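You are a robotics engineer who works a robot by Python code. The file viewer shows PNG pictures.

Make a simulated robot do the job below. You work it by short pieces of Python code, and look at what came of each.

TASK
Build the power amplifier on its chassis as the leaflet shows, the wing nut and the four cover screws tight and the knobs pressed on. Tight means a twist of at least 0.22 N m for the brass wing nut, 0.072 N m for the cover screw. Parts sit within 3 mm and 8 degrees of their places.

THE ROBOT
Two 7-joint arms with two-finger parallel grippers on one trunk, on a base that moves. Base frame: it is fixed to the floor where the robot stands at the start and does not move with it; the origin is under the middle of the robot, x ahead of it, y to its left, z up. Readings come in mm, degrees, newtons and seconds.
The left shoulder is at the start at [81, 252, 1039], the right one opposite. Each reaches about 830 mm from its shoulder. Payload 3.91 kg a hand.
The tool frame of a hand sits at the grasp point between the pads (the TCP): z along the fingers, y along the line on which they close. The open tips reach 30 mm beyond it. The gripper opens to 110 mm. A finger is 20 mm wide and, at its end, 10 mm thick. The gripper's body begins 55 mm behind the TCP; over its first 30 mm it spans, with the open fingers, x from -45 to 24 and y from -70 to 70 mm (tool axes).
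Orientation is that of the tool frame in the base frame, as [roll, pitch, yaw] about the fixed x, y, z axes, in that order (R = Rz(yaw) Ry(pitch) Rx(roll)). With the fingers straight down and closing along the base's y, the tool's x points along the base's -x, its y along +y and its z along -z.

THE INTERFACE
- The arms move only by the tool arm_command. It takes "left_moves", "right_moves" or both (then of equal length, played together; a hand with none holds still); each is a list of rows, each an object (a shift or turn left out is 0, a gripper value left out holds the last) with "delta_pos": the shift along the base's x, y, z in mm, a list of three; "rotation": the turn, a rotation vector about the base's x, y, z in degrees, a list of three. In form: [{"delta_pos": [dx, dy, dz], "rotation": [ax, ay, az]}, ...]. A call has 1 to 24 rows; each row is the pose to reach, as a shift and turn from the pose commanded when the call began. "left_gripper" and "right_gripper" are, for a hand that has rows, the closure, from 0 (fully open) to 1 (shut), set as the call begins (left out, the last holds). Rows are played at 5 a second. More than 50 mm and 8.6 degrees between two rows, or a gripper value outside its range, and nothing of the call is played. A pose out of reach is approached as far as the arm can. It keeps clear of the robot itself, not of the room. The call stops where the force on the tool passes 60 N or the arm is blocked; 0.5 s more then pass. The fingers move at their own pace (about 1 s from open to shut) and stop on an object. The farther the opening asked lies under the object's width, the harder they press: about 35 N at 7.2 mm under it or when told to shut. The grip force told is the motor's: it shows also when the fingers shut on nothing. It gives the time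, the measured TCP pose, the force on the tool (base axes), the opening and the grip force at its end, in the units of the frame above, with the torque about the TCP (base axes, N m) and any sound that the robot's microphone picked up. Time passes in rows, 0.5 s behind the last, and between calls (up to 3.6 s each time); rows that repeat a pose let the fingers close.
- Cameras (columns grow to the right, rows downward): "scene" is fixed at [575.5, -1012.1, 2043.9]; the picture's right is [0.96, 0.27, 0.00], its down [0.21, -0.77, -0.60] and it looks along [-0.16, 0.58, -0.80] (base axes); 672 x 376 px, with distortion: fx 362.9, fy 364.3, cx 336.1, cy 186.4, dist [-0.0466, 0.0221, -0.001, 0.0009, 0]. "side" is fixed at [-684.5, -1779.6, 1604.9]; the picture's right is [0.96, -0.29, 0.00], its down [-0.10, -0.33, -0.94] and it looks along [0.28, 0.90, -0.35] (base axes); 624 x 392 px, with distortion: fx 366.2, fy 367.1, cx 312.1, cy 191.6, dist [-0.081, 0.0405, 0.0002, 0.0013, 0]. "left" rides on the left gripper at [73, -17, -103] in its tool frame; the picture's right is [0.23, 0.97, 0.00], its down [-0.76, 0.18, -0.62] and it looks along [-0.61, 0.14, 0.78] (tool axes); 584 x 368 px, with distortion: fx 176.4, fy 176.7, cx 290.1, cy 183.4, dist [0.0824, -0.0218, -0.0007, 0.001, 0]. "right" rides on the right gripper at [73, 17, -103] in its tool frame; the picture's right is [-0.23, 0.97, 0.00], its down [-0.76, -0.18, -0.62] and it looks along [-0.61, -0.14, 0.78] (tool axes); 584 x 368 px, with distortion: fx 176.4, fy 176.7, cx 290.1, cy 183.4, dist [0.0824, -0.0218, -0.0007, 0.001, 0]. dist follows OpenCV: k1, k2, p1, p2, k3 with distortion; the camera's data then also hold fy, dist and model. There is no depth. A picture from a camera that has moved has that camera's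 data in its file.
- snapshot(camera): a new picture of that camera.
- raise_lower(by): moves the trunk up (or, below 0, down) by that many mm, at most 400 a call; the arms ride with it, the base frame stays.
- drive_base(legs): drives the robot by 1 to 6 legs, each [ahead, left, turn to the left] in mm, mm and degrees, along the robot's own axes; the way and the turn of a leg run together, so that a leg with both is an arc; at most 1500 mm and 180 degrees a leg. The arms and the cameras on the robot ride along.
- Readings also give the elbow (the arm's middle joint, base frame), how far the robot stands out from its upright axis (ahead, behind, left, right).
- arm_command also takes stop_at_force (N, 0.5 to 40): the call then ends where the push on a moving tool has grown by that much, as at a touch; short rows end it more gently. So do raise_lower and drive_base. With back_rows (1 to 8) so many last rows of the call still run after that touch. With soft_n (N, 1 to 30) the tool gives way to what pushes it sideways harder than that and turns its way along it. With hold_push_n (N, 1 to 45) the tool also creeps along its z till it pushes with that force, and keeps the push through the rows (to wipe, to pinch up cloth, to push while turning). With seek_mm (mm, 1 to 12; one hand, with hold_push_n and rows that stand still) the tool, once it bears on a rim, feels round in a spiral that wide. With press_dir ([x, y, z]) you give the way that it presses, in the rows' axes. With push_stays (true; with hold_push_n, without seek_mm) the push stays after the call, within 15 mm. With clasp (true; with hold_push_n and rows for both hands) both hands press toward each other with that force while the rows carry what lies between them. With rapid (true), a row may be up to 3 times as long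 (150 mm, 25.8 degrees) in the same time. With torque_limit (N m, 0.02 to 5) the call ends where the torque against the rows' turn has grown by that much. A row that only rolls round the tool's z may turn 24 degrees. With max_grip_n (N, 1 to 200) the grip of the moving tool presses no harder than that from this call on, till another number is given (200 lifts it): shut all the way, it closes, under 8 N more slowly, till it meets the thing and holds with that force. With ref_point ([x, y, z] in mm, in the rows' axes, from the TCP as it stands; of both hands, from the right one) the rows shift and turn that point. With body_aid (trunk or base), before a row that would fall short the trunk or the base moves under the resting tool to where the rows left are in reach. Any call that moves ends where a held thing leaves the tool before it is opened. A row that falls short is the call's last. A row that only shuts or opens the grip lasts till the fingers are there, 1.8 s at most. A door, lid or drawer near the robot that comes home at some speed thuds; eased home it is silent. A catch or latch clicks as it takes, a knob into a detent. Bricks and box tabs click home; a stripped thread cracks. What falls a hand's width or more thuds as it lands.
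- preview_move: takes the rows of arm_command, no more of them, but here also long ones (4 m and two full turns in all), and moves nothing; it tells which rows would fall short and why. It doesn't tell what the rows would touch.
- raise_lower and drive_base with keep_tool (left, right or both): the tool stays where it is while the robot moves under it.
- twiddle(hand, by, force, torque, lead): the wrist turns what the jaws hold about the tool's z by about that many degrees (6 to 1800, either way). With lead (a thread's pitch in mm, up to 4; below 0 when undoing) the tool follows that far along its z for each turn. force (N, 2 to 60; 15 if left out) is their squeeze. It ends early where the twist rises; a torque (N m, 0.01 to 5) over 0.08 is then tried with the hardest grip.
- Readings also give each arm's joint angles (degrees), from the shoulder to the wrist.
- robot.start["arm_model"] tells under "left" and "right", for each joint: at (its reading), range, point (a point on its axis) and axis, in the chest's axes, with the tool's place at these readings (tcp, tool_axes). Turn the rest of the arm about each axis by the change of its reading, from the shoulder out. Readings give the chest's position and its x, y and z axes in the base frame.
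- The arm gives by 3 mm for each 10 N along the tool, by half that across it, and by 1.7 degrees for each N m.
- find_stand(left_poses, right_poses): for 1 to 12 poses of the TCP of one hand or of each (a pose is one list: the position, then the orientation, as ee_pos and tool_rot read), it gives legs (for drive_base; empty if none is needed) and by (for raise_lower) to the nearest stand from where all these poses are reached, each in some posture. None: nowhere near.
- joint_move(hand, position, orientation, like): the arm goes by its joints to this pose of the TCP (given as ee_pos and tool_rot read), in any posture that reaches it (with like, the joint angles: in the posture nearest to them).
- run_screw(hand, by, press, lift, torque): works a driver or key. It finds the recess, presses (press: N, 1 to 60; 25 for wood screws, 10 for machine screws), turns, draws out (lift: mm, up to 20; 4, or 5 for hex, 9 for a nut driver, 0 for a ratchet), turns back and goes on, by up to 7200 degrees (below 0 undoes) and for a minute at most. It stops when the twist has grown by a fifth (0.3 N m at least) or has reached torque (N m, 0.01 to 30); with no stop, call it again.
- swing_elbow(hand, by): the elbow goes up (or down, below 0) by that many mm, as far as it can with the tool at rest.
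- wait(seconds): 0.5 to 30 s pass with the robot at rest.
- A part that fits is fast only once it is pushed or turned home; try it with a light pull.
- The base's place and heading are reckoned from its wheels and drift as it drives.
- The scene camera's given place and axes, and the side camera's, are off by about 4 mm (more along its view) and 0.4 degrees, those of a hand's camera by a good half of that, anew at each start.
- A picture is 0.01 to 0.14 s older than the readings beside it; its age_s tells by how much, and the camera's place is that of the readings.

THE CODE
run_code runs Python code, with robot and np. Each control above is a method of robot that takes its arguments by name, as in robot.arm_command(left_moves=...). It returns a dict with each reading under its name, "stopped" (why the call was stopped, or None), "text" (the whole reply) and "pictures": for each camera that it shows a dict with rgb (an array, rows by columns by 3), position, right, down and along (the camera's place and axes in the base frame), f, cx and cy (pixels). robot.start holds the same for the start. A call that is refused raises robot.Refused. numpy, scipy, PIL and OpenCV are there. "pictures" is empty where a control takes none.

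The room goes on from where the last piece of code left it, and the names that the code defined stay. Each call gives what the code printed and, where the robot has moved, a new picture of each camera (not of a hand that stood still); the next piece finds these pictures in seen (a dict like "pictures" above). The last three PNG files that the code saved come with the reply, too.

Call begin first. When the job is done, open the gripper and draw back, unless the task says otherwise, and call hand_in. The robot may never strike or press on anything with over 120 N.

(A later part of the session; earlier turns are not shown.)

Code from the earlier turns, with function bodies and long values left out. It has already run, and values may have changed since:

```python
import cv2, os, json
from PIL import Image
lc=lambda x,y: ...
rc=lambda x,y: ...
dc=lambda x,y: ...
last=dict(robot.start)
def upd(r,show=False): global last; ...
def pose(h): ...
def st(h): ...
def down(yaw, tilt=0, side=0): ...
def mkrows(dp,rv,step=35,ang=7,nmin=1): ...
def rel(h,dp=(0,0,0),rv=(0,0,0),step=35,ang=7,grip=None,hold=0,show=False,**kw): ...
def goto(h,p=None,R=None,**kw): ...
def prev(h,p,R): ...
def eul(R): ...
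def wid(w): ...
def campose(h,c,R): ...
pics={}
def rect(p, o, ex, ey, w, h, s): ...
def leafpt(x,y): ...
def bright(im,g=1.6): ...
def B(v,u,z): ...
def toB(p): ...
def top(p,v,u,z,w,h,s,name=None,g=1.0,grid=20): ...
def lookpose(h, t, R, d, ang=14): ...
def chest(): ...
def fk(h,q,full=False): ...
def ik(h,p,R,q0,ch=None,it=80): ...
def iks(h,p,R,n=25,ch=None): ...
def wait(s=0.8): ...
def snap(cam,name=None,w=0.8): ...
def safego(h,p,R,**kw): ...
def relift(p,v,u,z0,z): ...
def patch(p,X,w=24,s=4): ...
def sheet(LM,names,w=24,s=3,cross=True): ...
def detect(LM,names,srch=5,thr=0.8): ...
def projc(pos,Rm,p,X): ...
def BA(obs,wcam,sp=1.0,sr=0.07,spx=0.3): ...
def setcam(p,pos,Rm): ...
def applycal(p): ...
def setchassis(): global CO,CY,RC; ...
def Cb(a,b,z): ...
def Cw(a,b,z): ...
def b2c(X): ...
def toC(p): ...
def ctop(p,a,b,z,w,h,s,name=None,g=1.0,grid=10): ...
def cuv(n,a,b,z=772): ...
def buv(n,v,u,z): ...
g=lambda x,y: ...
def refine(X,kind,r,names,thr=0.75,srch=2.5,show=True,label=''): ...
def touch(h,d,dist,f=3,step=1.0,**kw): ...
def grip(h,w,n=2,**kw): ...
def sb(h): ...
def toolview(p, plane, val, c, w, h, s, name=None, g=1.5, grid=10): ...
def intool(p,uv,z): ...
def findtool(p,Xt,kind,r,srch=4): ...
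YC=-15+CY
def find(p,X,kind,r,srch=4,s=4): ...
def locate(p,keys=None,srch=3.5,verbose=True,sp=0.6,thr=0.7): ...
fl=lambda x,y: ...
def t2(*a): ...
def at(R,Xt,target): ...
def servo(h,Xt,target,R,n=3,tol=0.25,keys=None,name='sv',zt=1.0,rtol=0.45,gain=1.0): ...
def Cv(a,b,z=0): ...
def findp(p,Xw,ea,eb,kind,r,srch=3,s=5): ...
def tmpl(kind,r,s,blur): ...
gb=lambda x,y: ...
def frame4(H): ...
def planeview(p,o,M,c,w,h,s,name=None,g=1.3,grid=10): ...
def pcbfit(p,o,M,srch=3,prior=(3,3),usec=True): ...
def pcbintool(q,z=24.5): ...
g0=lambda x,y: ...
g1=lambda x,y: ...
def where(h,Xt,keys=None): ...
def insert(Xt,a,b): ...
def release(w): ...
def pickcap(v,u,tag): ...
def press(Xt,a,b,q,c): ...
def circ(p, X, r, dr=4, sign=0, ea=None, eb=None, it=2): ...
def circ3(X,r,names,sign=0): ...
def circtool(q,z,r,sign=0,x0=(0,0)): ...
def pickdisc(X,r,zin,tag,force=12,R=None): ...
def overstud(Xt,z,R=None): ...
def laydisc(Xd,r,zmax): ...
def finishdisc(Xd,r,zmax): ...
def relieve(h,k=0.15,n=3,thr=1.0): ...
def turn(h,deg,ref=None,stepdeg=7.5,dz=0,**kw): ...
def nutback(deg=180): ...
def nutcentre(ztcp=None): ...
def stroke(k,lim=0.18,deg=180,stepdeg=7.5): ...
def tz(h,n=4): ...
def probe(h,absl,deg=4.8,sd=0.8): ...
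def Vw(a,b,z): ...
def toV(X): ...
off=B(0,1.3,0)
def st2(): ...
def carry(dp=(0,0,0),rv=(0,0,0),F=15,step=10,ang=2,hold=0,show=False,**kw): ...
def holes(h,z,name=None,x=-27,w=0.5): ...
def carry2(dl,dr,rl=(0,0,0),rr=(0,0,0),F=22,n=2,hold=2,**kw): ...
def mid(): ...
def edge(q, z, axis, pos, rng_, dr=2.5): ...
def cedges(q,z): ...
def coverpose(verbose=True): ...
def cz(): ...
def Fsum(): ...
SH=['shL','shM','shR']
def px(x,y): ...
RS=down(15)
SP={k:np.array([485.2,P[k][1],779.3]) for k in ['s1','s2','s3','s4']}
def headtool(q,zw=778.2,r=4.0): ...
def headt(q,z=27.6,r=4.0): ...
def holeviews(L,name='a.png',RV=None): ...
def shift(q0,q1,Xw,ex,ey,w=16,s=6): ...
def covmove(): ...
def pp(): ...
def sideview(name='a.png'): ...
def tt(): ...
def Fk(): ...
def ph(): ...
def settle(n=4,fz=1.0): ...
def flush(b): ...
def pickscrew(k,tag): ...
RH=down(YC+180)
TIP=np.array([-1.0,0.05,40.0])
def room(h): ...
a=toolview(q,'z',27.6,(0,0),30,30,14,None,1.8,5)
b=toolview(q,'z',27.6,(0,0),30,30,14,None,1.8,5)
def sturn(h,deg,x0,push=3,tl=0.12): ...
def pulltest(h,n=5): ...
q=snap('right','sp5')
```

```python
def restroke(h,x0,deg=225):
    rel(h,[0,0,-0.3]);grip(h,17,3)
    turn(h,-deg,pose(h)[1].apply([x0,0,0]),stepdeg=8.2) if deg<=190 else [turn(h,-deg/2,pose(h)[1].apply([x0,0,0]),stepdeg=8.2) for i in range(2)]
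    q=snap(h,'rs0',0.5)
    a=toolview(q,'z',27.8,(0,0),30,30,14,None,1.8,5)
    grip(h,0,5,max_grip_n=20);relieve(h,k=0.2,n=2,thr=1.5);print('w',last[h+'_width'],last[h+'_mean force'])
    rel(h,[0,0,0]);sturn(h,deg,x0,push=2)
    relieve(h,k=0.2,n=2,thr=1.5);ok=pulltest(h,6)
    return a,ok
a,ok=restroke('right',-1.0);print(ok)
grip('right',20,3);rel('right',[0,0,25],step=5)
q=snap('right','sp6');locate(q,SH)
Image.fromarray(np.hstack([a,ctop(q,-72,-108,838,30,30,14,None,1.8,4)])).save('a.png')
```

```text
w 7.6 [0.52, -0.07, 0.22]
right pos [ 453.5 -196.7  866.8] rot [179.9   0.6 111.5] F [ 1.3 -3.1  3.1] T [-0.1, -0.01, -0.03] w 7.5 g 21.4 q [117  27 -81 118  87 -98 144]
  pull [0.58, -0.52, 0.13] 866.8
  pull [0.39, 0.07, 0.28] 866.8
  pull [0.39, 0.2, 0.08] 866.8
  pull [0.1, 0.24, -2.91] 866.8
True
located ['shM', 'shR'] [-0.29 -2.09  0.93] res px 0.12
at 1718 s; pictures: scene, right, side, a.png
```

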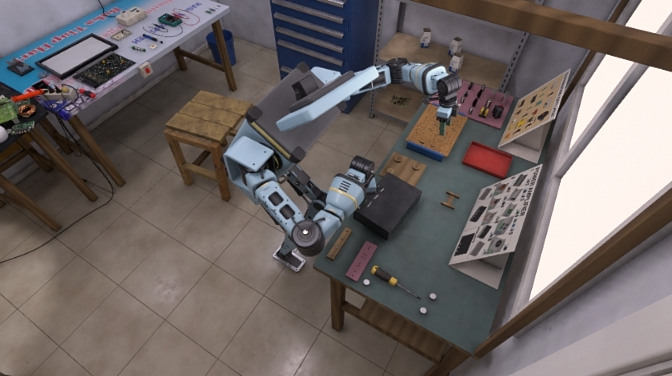

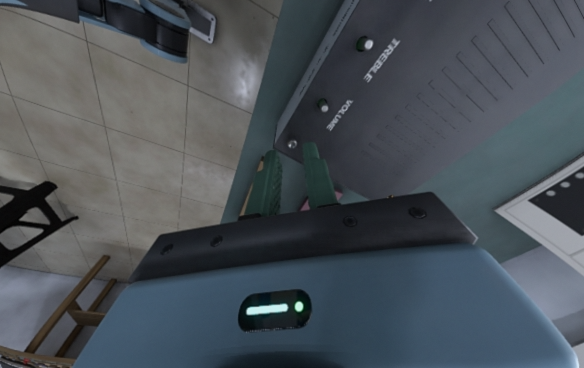

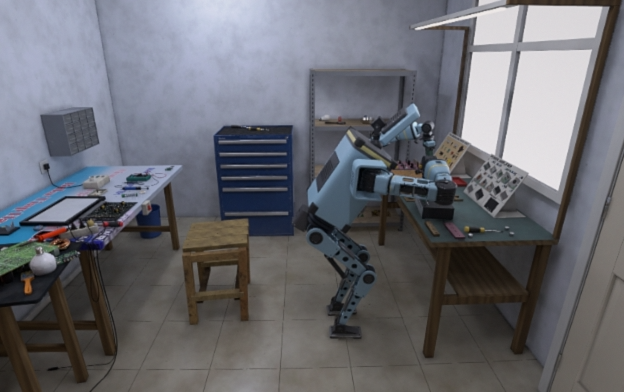

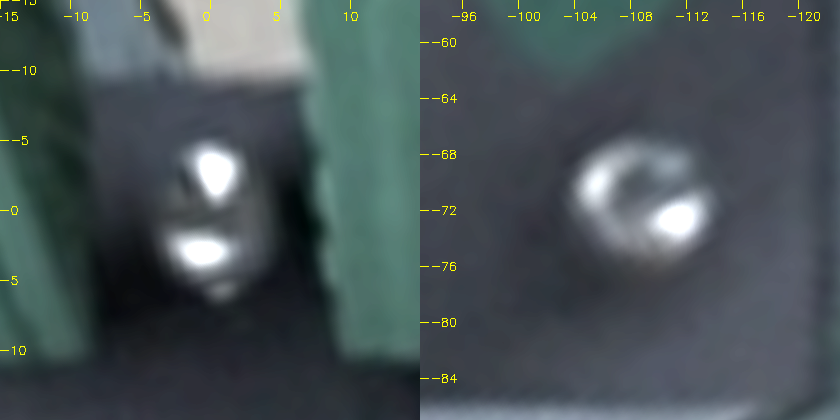

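```python
def ringc(q,z=27.6,x0=0,y0=0):
    im=toolview(q,'z',z,(y0,x0),18,18,10,None,1.0,0).astype(float)
    g=im[...,2]-0.3*np.clip(im[...,0]-im[...,2],0,None)
    m=(g>0.5*(np.percentile(g,97)+np.median(g))).astype(np.uint8)
    pts=np.argwhere(m)[:,::-1].astype(np.int32);hull=cv2.convexHull(pts);M=cv2.moments(hull)
    return np.array([M['m01']/M['m00']/10-8.95+x0,M['m10']/M['m00']/10-8.95+y0,z]),round(np.sqrt(M['m00']/np.pi)/10,2)
for n in ['sp1','sp2','ps1b','ps1c']: print(n,ringc(pics[n]))
for nm,(a,b) in dict(FL=(-72,108),BR=(72,-108),BL=(72,108)).items():
    for yw in (YC+200,YC+180,YC+90,YC-45):
        p=Cw(a,b,868);q_,e,m,el=ik('right',p,down(yw),[125,28,-90,110,92,-90,74-yw]);print(nm,round(yw),q_.round(),round(e,1),round(m),el.round())
    print(prev('right',Cw(a,b,868),down(YC+45))[:200])
```

```text
sp1 (array([-0.64,  0.07, 27.6 ]), np.float64(4.18))
sp2 (array([-0.68,  0.27, 27.6 ]), np.float64(3.81))
ps1b (array([-1.29,  0.65, 27.6 ]), np.float64(4.21))
ps1c (array([-1.5 ,  0.33, 27.6 ]), np.float64(3.67))
FL 177 [ 128.  -10.  -93.   77.   95.  -88. -105.] 0.0 13 [ 472. -166. 1068.]
FL 157 [128. -10. -93.  77.  95. -88. -85.] 0.0 13 [ 472. -166. 1068.]
FL 67 [128. -10. -93.  77.  95. -88.   5.] 0.0 13 [ 472. -166. 1068.]
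FL -68 [128. -10. -93.  77.  96. -87. 140.] 0.0 13 [ 471. -166. 1071.]
every row is in reach
BR 177 [ 127.   24.  -93.   87.   94.  -88. -128.] 0.0 27 [ 466. -356. 1065.]
BR 157 [ 127.   24.  -94.   87.   94.  -88. -108.] 0.0 27 [ 466. -356. 1065.]
BR 67 [127.  24. -94.  87.  94. -88. -18.] 0.0 27 [ 466. -356. 1066.]
BR -68 [127.  24. -94.  87.  94. -88. 117.] 0.0 27 [ 466. -356. 1066.]
every row is in reach
BL 177 [ 125.  -20.  -90.   32.   91.  -91. -139.] 0.2 3 [ 451. -107. 1053.]
BL 157 [ 125.  -20.  -90.   32.   92.  -91. -119.] 0.2 3 [ 451. -107. 1053.]
BL 67 [125. -20. -90.  32.  92. -91. -29.] 0.2 3 [ 450. -106. 1053.]
BL -68 [125. -20. -90.  32.  92. -91. 106.] 0.2 3 [ 451. -107. 1053.]
right hand would fall short: row 1 (row 1: the arm would meet the robot's body; short by 16.0 mm and 5.0 degrees; no clear posture reaches the last pose from here; it does with the base 100.0 mm ahead
at 1718 s; pictures: scene, side
```

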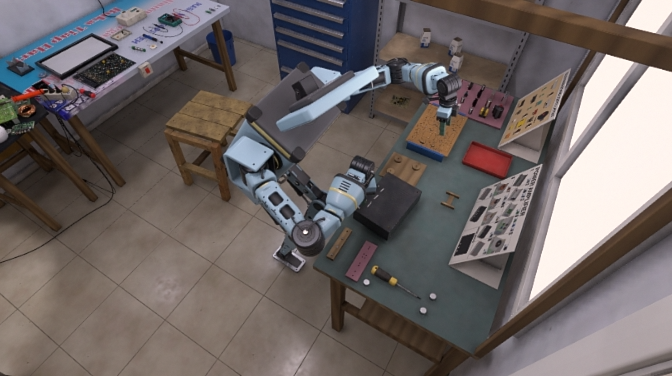

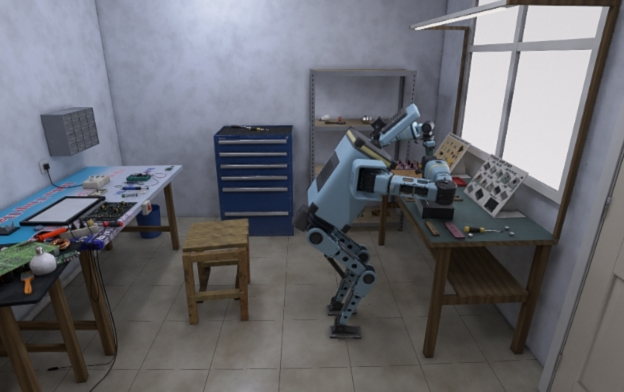

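```python
def pickscrew(k,tag,du=0):
    X=SP[k]+[0.7,-0.3+du,0]
    goto('right',B(X[0],X[1],890),RS,grip=wid(18))
    goto('right',B(X[0],X[1],812),RS,step=12,stop_at_force=6)
    q=snap('right',tag+'a');z=q['pt'][2]-778.4;c=ringc(q,z);print('seen',c)
    if np.hypot(*c[0][:2])>0.7: rel('right',RS.apply([c[0][0],c[0][1],0]))
    touch('right',[0,0,-1],12,3.5,0.5)
    for i in range(4):
        q=snap('right',tag+'b');c=ringc(q);print('at strip',c,last['right_ee_pos'][2],last['right_mean force'])
        if (abs(c[0][0])<0.9 and abs(c[0][1])<0.7) or i==3: break
        rel('right',RS.apply([c[0][0],c[0][1],0])*0.7+[0,0,2.0]);touch('right',[0,0,-1],5,3.5,0.5)
    a=toolview(q,'z',27.6,(0,0),30,30,14,None,1.5,5)
    grip('right',0,5,max_grip_n=30);wait(0.6);print('grip',last['right_width'],last['right_gripper_force'],last['right_mean force'])
    rel('right',[0,0,4],step=0.7);rel('right',[0,0,22],step=2)
    q=snap('right',tag+'c');b=toolview(q,'z',27.6,(0,0),30,30,14,None,1.5,5);c2=ringc(q);print('w',last['right_width'],c2)
    Image.fromarray(np.hstack([a,b])).save('a.png')
    rel('right',[0,0,70],step=20)
    return np.array([(c[0][0]+c2[0][0])/2+0.3,0.05,40.0])
rel('right',[0,0,20]);goto('right',B(485,-170,915),RS)
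TIP=pickscrew('s2','ps2');print(TIP)
RH=down(YC+180)
goto('right',at(down(90),TIP,Cw(72,-108,870))+off,down(90),step=25)
goto('right',at(RH,TIP,Cw(72,-108,870))+off,RH,step=25)
goto('right',at(RH,TIP,Cw(72,-108,848))+off,RH,step=8);st('right')
q=snap('right','sq0');print('tip',toC(q['pt']+q['Rt'].apply(TIP)))
ctop(q,72,-100,835,70,50,14,'b.png',1.8,4)
```

```text
seen (array([-2.99,  0.7 , 33.7 ]), np.float64(4.2))
STOPPED: stopped in row 17 (right hand): the force on the tool changed by as much as was asked; the commanded pose now lies on the row's line, as far along as the tool got
at strip (array([-0.17, -0.45, 27.6 ]), np.float64(4.2)) 806.1 [-0.06, -0.4, -0.22]
grip 7.7 28.4 [-0.1, -0.14, 0.02]
w 7.7 (array([-0.37, -0.07, 27.6 ]), np.float64(3.97))
[ 0.03  0.05 40.  ]
right pos [ 586.  -255.4  888.8] rot [-179.8    0.2  -23.5] F [-0.5 -0.7  0.4] T [0.02, 0.01, -0.03] w 7.7 g 28.8 q [ 120   23  -79   86   86 -100 -108]
tip [  72.52 -107.09  849.24]
at 1747 s; pictures: scene, right, side, a.png, b.png
```

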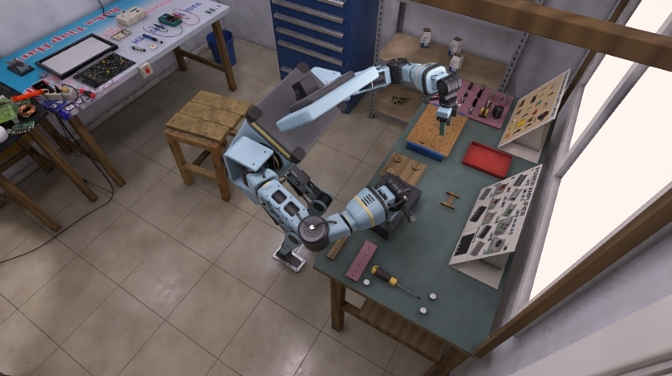

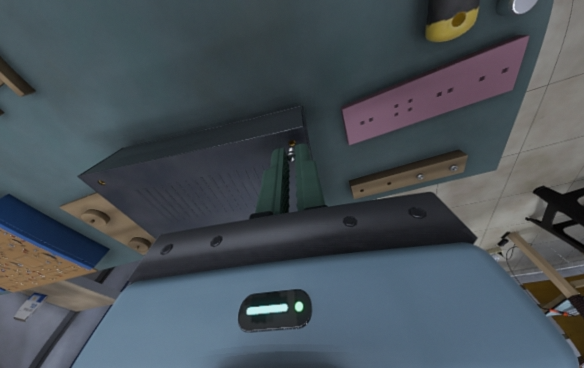

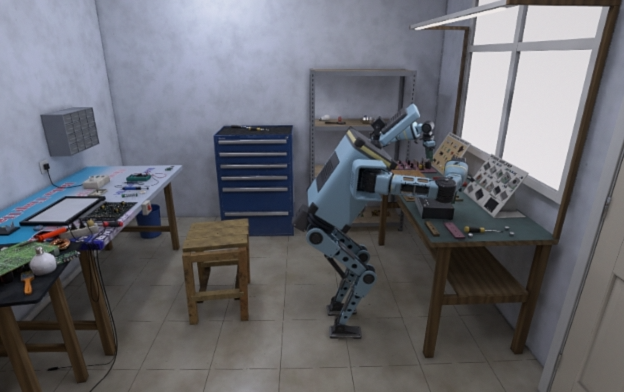

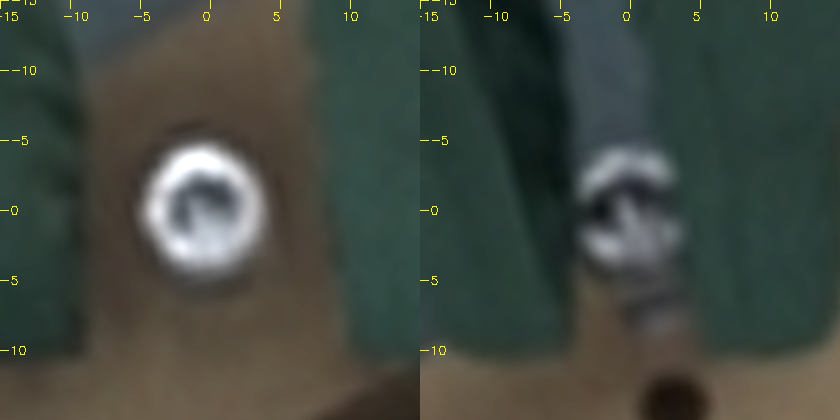

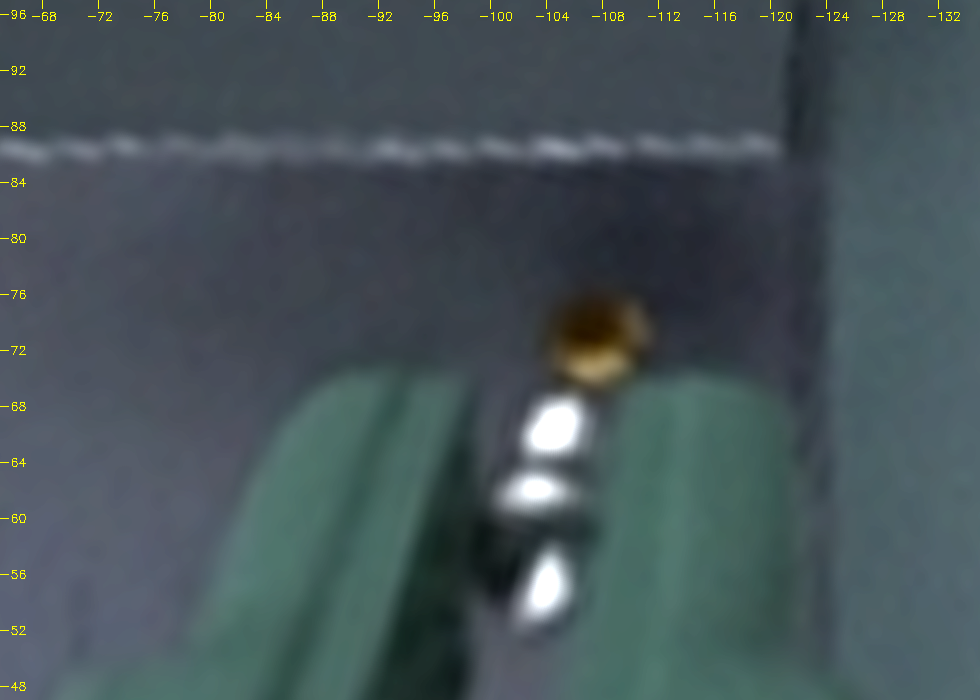

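```python
def prof(q,a,b,axis,L,dr=3.5,s=10,z=835):
    ea,eb=Cv(1,0,0),Cv(0,1,0)
    im=rect(q,Cw(a,b,z),*( (ea,eb) if axis=='a' else (eb,ea)),2*dr,L,s).astype(float).mean(0)
    return im,(a if axis=='a' else b)-dr+(np.arange(len(im))+.5)/s
def peak(d,xs):
    j=d.argmax();w=np.clip(d-0.6*d[j],0,None);w[np.abs(np.arange(len(d))-j)>10]=0
    return (w*xs).sum()/w.sum()
def rearedges(q,sg):
    g,xs=prof(q,86,sg*98,'a',36);g=g.mean(1);a=peak(g-np.median(g),xs)
    g,xs=prof(q,82,sg*124.5,'b',7);d=np.gradient(cv2.GaussianBlur(g[:,1:].mean(1)[:,None],(1,9),2)[:,0])*sg;b=peak(d,xs)
    return np.array([a,b])
E0=rearedges(q,-1);print(E0)
BORE=np.array([72.8,-107.45])-E0
def rearerr(sg,name='sq1'):
    q=snap('right',name,0.6);E=rearedges(q,sg);t=toC(q['pt']+q['Rt'].apply(TIP));e=E+BORE-t[:2]
    print(' edges',E,'tip',t,'err',e);return q,e,t
rel('right',Cv(0.3,-0.3,-12.5),step=3)
for i in range(4):
    q,e,t=rearerr(-1)
    if np.linalg.norm(e)<0.4: break
    rel('right',Cv(e[0],e[1],0)*0.8)
r=touch('right',[0,0,-1],11,3.0,0.4);wait(0.6);st('right')
q,e,t=rearerr(-1)
ctop(q,72,-100,835,70,50,14,'b.png',1.8,4)
```

```text
[  86.41 -124.2 ]
 edges [  84.71 -123.81] tip [  71.08 -106.39  836.97] err [ 0.02 -0.67]
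 edges [  86.82 -123.31] tip [  73.42 -106.77  836.  ] err [-0.22  0.22]
STOPPED: stopped in row 17 (right hand): the force on the tool changed by as much as was asked; the commanded pose now lies on the row's line, as far along as the tool got
right pos [ 585.4 -255.7  871.7] rot [-179.8   -0.2  -23.6] F [-0.6  0.6  0. ] T [0.0, -0.02, -0.05] w 7.7 g 28.8 q [ 118   23  -79   87   85  -98 -108]
 edges [  86.06 -123.87] tip [  71.83 -107.63  831.86] err [0.61 0.52]
at 1756 s; pictures: scene, right, side, b.png
```

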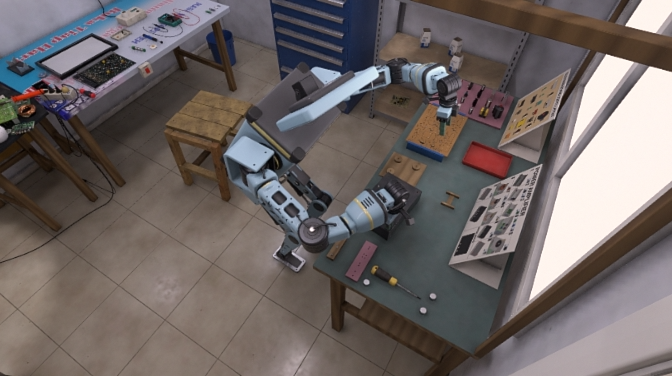

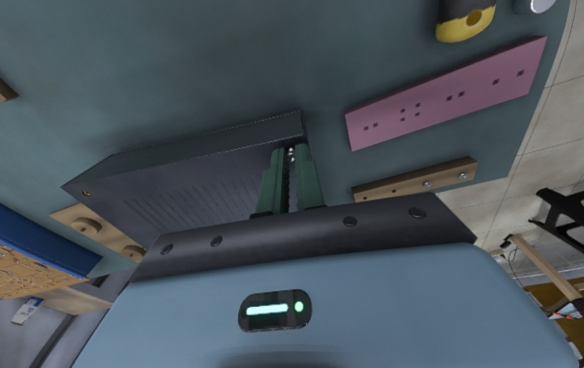

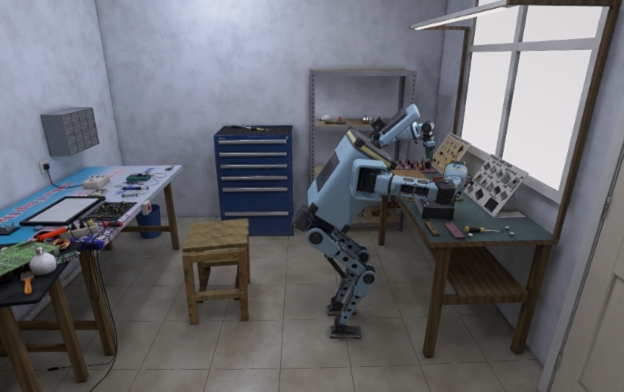

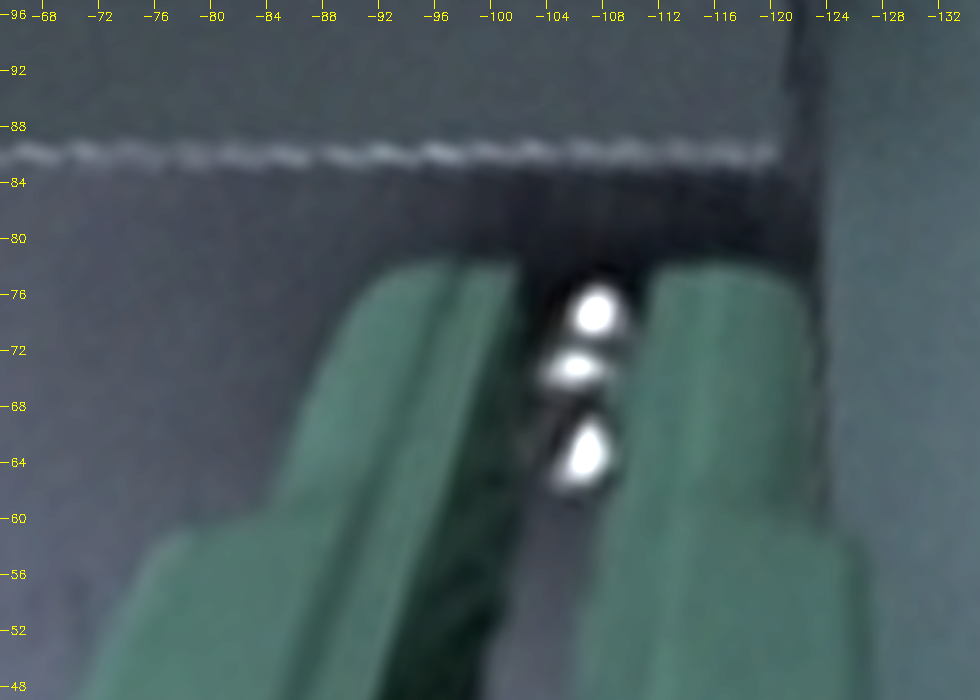

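```python
def slidein(errf,push=2.5,zin=868.8,n=7):
    pat=[None,None,(0.7,0),(-0.7,0.7),(-0.7,-0.7),(0.7,-0.7),(0.7,0.7)]
    for i in range(n):
        if last['right_ee_pos'][2]<zin: return True
        q,e,t=errf();d=np.array(e)
        if pat[i] is not None: d=d+pat[i]
        d=d*min(1,1.2/np.linalg.norm(d))
        rel('right',Cv(d[0],d[1],0),step=0.3,hold=6,hold_push_n=push)
        print(' z',last['right_ee_pos'][2],RC.inv().apply(toB(last['right_mean force'])))
    return last['right_ee_pos'][2]<zin
print(slidein(lambda:rearerr(-1)));st('right')
q,e,t=rearerr(-1);toolview(q,'z',27.6,(0,0),30,30,20,'a.png',1.8,5)
```

```text
edges [  86.01 -123.75] tip [  71.83 -107.63  831.93] err [0.56 0.64]
 z 870.9 [-0.13 -0.65  2.71]
 edges [  86.56 -124.02] tip [  72.5  -107.33  831.32] err [0.45 0.07]
 z 870.9 [-1.41 -0.57  2.51]
 edges [  88.5  -123.88] tip [  73.26 -106.89  831.02] err [ 1.63 -0.23]
 z 873.1 [-2.38  0.18  2.52]
 edges [  88.71 -122.88] tip [  74.39 -106.    832.71] err [ 0.7  -0.13]
 z 873.1 [-2.5  -0.71  2.97]
 edges [  88.71 -122.71] tip [  74.44 -105.93  832.7 ] err [ 0.65 -0.02]
 z 873.1 [-0.66 -0.04  2.8 ]
 edges [  88.85 -122.87] tip [  74.61 -106.08  832.62] err [ 0.62 -0.03]
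 z 870.7 [-3.24  0.52  2.54]
 edges [  89.01 -123.59] tip [  74.43 -107.28  831.08] err [0.97 0.44]
 z 872.2 [-4.03 -0.58  2.72]
False
right pos [ 586.8 -255.2  872.2] rot [-180.     0.1  -23.5] F [-3.6  1.   3.5] T [0.06, 0.15, 0.02] w 7.7 g 28.1 q [ 118   23  -79   86   84  -98 -109]
 edges [  87.66 -123.1 ] tip [  73.59 -106.72  831.93] err [0.46 0.37]
at 1775 s; pictures: scene, side, a.png
```

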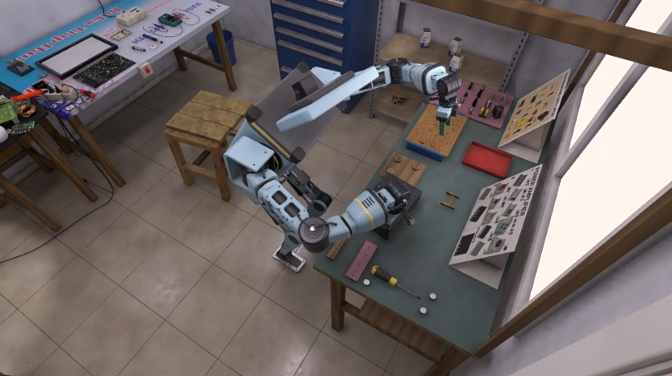

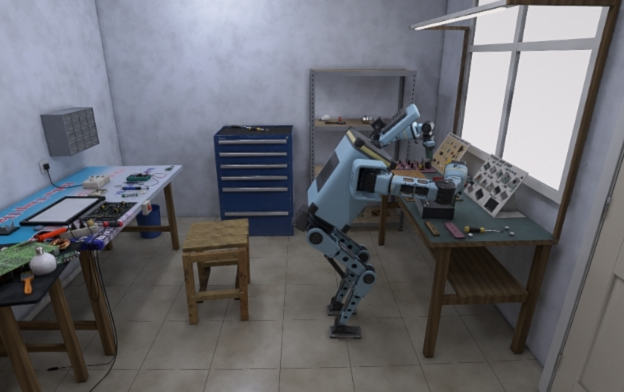

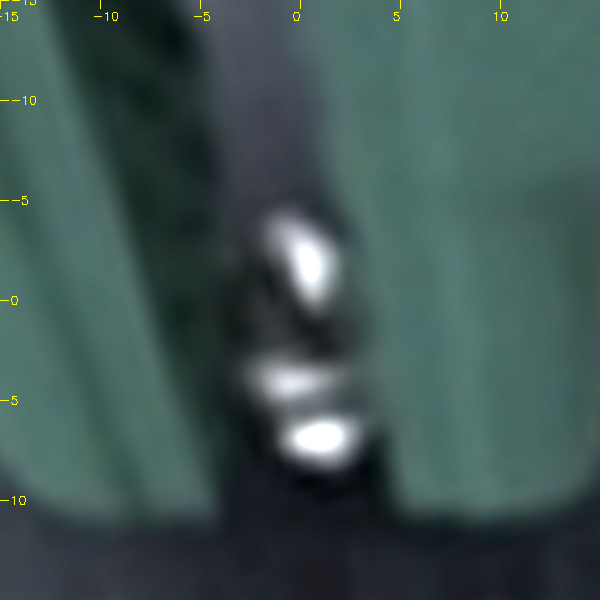

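```python
rel('right',Cv(-1.5,0,0.5),step=0.5,hold=2);print(RC.inv().apply(toB(last['right_mean force'])))
rel('right',[0,0,20],step=2)
q=snap('right','sq2');print('tip',toC(q['pt']+q['Rt'].apply(TIP)),rearedges(q,-1))
a=ctop(q,72,-108,835,30,40,16,None,1.8,4)
b=toolview(q,'z',27.6,(0,3),30,40,16,None,1.8,5);c=toolview(pics['sq0'],'z',27.6,(0,3),30,40,16,None,1.8,5);d=toolview(pics['sp3'],'z',27.6,(0,3),30,40,16,None,1.8,5)
Image.fromarray(np.hstack([a,b,c,d])).save('a.png')
```

```text
[-0.92  0.09  0.39]
tip [  73.52 -106.54  850.84] [  87.76 -123.56]
at 1779 s; pictures: scene, right, side, a.png
```

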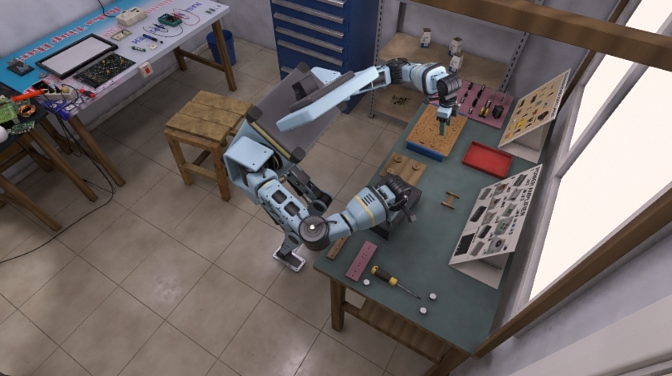

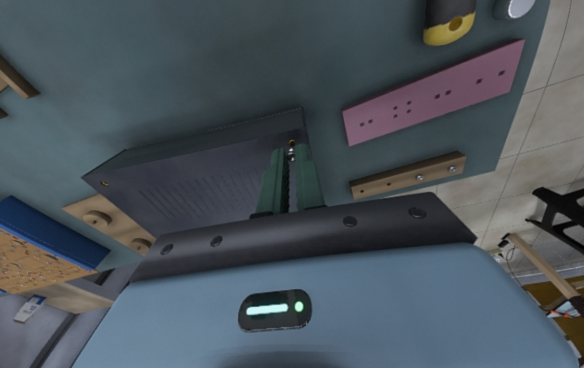

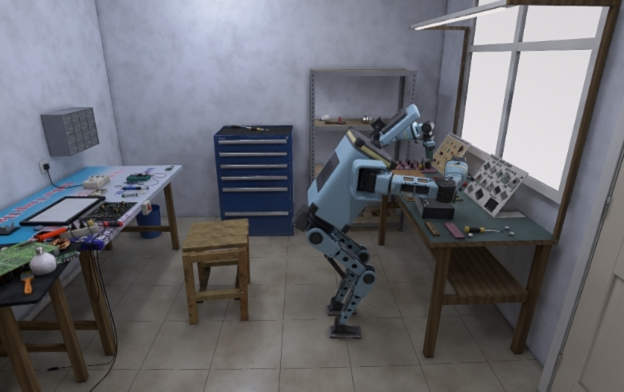

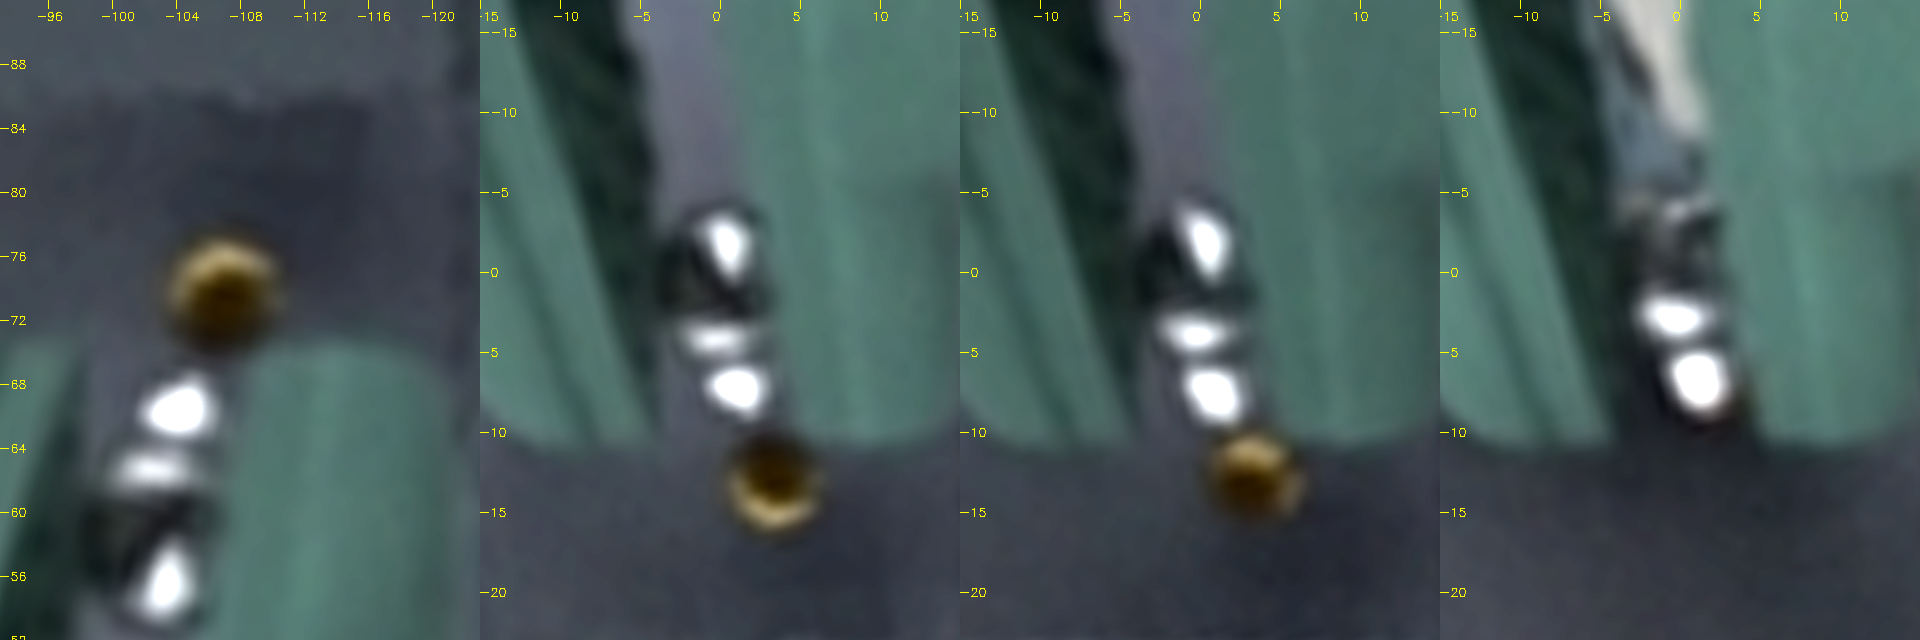

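```python
TIP=np.array([0.0,0.05,40.0])
def tipc():
    p,R=pose('right');return toC(p+R.apply(TIP))
def FC(): return RC.inv().apply(toB(last['right_mean force']))
RT=down(YC+180,-6)
bore=np.array([72.2,-106.85])
goto('right',at(RT,TIP,Cw(bore[0]+0.9,bore[1],838)),RT,step=3);print(tipc())
e=np.r_[bore+[0.9,0],836]-tipc();rel('right',Cv(*e));print(tipc())
r=touch('right',[0,0,-1],7,3.0,0.4);wait(0.6);print(tipc(),FC())
for i in range(7):
    rel('right',Cv(-0.4,0,0),step=0.2,hold=4,hold_push_n=2.5);print(i,tipc(),FC())
    if tipc()[2]<829.7 or FC()[0]>3: break
```

```text
[  74.4  -106.07  839.62]
[  72.62 -106.51  835.92]
STOPPED: stopped in row 15 (right hand): the force on the tool changed by as much as was asked; the commanded pose now lies on the row's line, as far along as the tool got
[  72.67 -108.12  831.72] [-0.08  0.33  0.43]
0 [  72.57 -107.98  831.73] [0.2  0.2  2.75]
1 [  71.73 -106.39  830.42] [1.1  1.65 1.5 ]
2 [  72.34 -107.81  827.03] [0.92 3.59 1.72]
at 1790 s; pictures: scene, right, side
```

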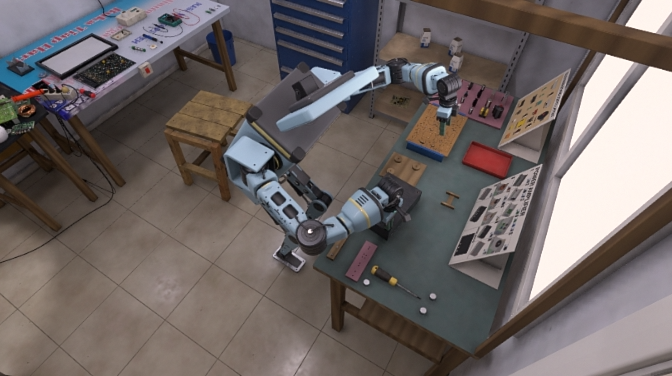

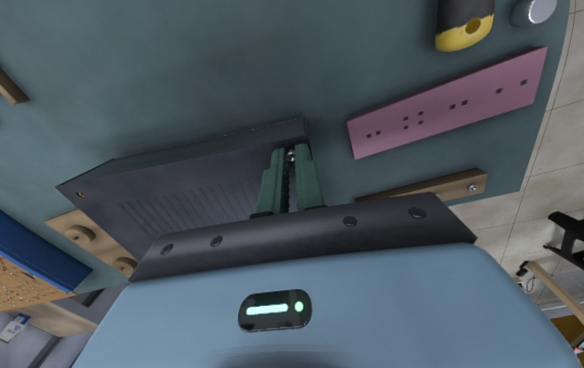

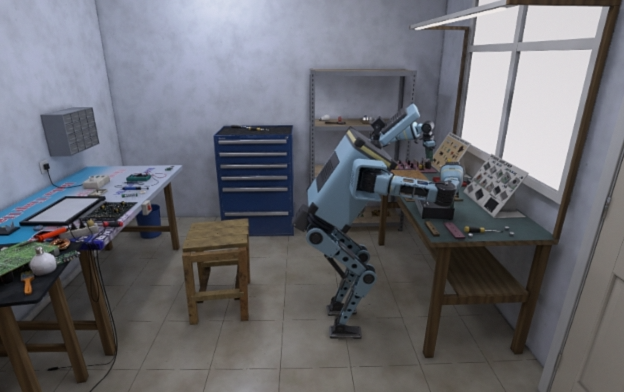

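```python
def straighten(RH):
    R0=pose('right')[1];rv=(RH*R0.inv()).as_rotvec(degrees=True)
    rel('right',[0,0,0.3],rv,ang=1.0,hold=2,ref_point=R0.apply(TIP-[0,0,3]).tolist())
    relieve('right',k=0.2,n=3,thr=0.9)
    rel('right',[0,0,0],hold=6,hold_push_n=3);relieve('right',k=0.2,n=2,thr=1.2);print('straight',tipc(),FC())
def startthread():
    rel('right',[0,0,0]);print(room('right'))
    sturn('right',225,TIP[0]);relieve('right',k=0.2,n=2,thr=1.5)
    ok=pulltest('right',6);print('caught',ok)
    if not ok: return False
    a,ok=restroke('right',TIP[0]);print('caught',ok)
    if ok: grip('right',20,3);rel('right',[0,0,25],step=5)
    return ok
straighten(RH)
if tipc()[2]<828.5:
    print(startthread())
    q=snap('right','sp6');ctop(q,72,-108,838,30,30,20,'a.png',1.8,4)
```

```text
straight [  70.21 -107.38  827.9 ] [0.31 0.55 2.72]
[280.0, -60.0]
right pos [ 585.5 -254.1  866.5] rot [179.7   0.4 111.5] F [ 2.9 -1.2  2.1] T [-0.05, -0.09, 0.01] w 7.7 g 28.1 q [ 104   18  -59   88   68 -112  113]
  pull [1.33, -2.42, 0.89] 866.5
  pull [1.83, -2.46, 0.95] 866.5
  pull [1.66, -3.51, 1.45] 866.5
  pull [0.0, -0.13, -1.71] 866.5
  pull [0.23, -1.83, -4.73] 866.5
caught True
w 7.5 [0.6, 0.19, -0.17]
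right pos [ 584.3 -253.6  868. ] rot [179.8  -0.1 111.4] F [-1.1  1.3  1.1] T [0.04, 0.01, 0.0] w 7.6 g 23.7 q [ 105   19  -61   87   70 -111  114]
  pull [0.2, -0.43, 0.27] 868.1
  pull [0.13, -0.75, 0.11] 868.1
  pull [-0.21, 0.4, 0.21] 868.1
  pull [-2.91, -0.42, -1.97] 868.1
  pull [-2.73, 0.27, -3.47] 868.1
caught True
True
at 1847 s; pictures: scene, right, side, a.png
```

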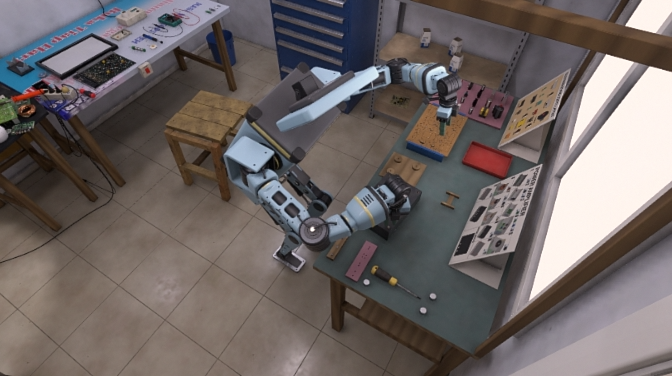

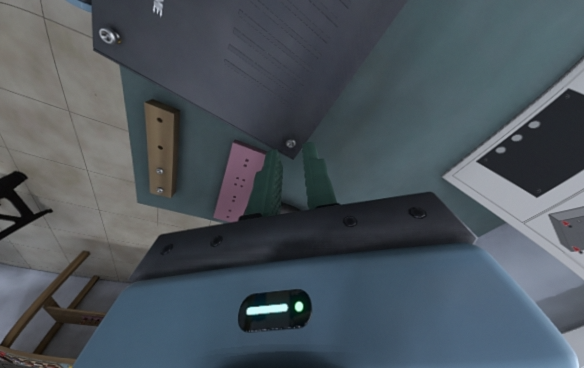

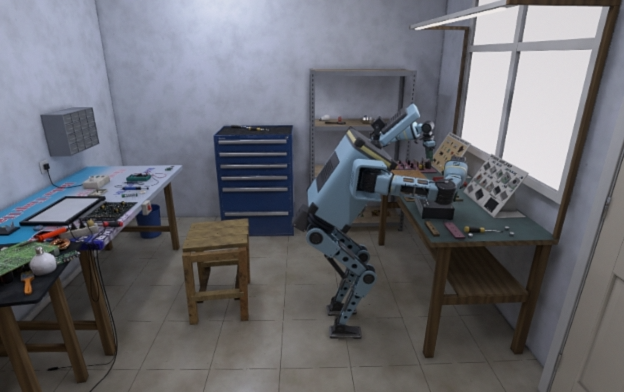

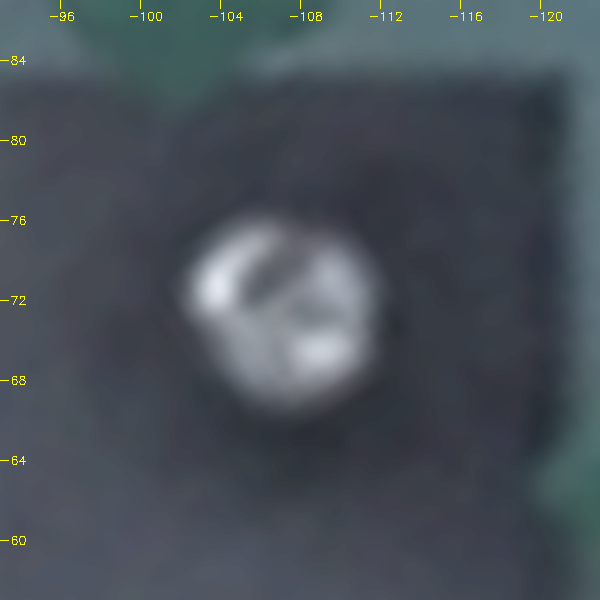

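```python
rel('right',[0,0,20]);goto('right',B(485,-220,915),RS)
TIP=pickscrew('s3','ps3');TIP[0]+=0.2;print(TIP)
goto('right',B(520,-120,920),down(90))
upd(robot.drive_base(legs=[[25,130,0]]));print(last['robot x, y, heading'])
RH=down(YC+180)
if safego('right',at(RH,TIP,Cw(-72,108,870))+off,RH,step=25):
    goto('right',at(RH,TIP,Cw(-72,108,849))+off,RH,step=8);st('right');print(room('right'))
    q=snap('right','sq3');locate(q,SH,srch=5);print('tip',toC(q['pt']+q['Rt'].apply(TIP)))
    a=ctop(q,-72,108,835,30,40,16,None,1.8,4);b=toolview(q,'z',27.6,(0,3),30,40,16,None,1.8,5)
    Image.fromarray(np.hstack([a,b])).save('b.png')
```

```text
seen (array([-0.56,  0.56, 34.37]), np.float64(4.1))
STOPPED: stopped in row 18 (right hand): the force on the tool changed by as much as was asked; the commanded pose now lies on the row's line, as far along as the tool got
at strip (array([-0.26, -0.5 , 27.6 ]), np.float64(4.14)) 807.1 [-0.06, -0.06, -0.11]
grip 7.9 26.8 [-0.17, 0.26, 0.35]
w 7.9 (array([-0.72, -0.31, 27.6 ]), np.float64(3.8))
[ 0.01  0.05 40.  ]
[127.6, 101.8, -14.9]
right pos [539.3   2.3 888.1] rot [-179.8    0.4  -23.6] F [ 0.5  0.3 -0.2] T [0.03, 0.0, 0.01] w 7.7 g 28.3 q [122  13 -83 106  91 -97 -78]
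[250.0, -90.0]
located ['shL', 'shM', 'shR'] [ 0.55 -2.34  0.73] res px 0.26
tip [-71.48 108.53 848.83]
at 1878 s; pictures: scene, right, left, side, a.png, b.png
```

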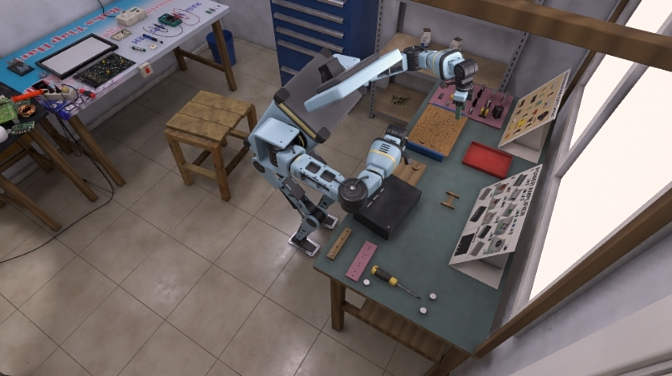

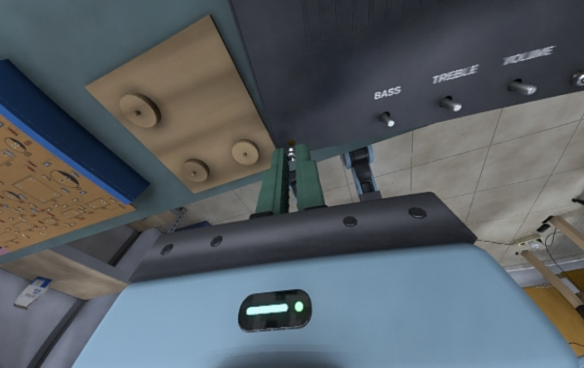

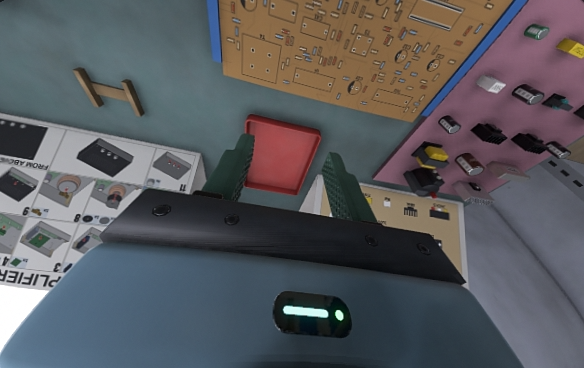

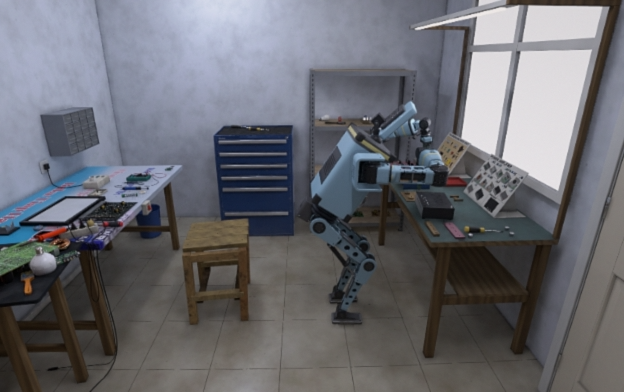

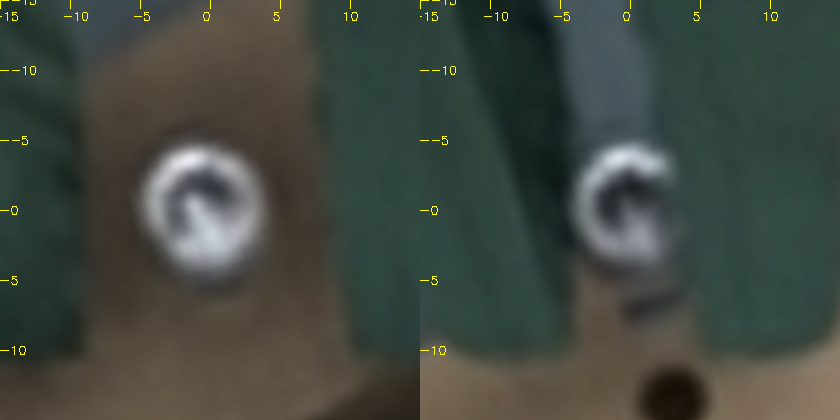

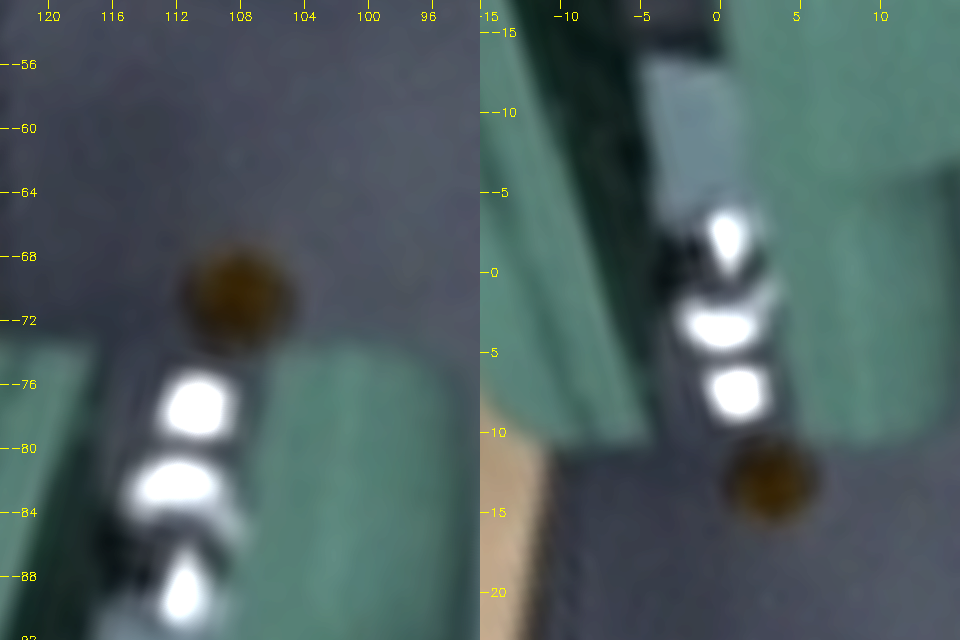

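```python
def sweep(n=6,sg=-1):
    for i in range(n):
        if tipc()[2]<829.7 or abs(FC()[0])>3: break
        rel('right',Cv(0.4*sg,0,0),step=0.2,hold=4,hold_push_n=2.5);print(i,tipc(),FC())
    return tipc()[2]<829.7
goto('right',at(RT,TIP,Cw(-71.4,108,838))+B(0,2,0),RT,step=3)
q=servo('right',TIP,Cw(-71.6,108,835.5),RT,n=4,tol=0.4,keys=SH,name='sp3',zt=1.5,gain=0.8)
r=touch('right',[0,0,-1],10,3.0,0.4);wait(0.6);print(tipc(),FC())
q=snap('right','sp4');locate(q,SH);print('tip',toC(q['pt']+q['Rt'].apply(TIP)))
ok=sweep();print(ok)
if ok:
    straighten(RH)
    if tipc()[2]<828.8:
        print(startthread())
q=snap('right','sp6');ctop(q,-72,108,838,30,30,20,'a.png',1.8,4)
```

```text
located ['shL', 'shM', 'shR'] [ 0.09 -1.89  0.89] res px 0.23
 err C [-0.88  0.54 -3.1 ] rot [ 0.14  0.47 -0.07]
located ['shL', 'shM', 'shR'] [ 0.94 -1.87  0.46] res px 0.3
 err C [ 0.17 -0.08  0.05] rot [ 0.02 -0.1  -0.09]
STOPPED: stopped in row 20 (right hand): the force on the tool changed by as much as was asked; the commanded pose now lies on the row's line, as far along as the tool got
[-71.95 110.64 827.32] [ 1.01  1.12 -0.26]
located ['shL', 'shM'] [ 0.54 -2.    0.75] res px 0.16
tip [-71.63 108.52 828.01]
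True
straight [-74.21 110.58 827.2 ] [-0.07 -0.34  2.86]
[250.0, -90.0]
right pos [538.4   2.  866.7] rot [-179.9    0.4  111.5] F [ 1.5 -2.6  2.5] T [-0.02, -0.04, 0.0] w 7.8 g 28.5 q [ 111   11  -75  106   81 -106  146]
  pull [0.67, 0.06, 0.89] 866.6
  pull [0.4, 0.37, -0.02] 866.6
  pull [-0.02, 0.67, -3.26] 866.6
caught True
w 7.5 [0.07, 0.31, -0.05]
right pos [538.6   3.7 866.9] rot [179.7   0.1 111.9] F [0.4 0.3 1.1] T [-0.03, 0.03, -0.03] w 7.5 g 21.3 q [ 108   10  -72  106   79 -109  145]
  pull [0.13, -0.2, 0.45] 866.9
  pull [-0.1, -0.18, -0.04] 866.9
  pull [-0.53, -0.37, -3.62] 867.0
caught True
True
at 1937 s; pictures: scene, right, side, a.png
```

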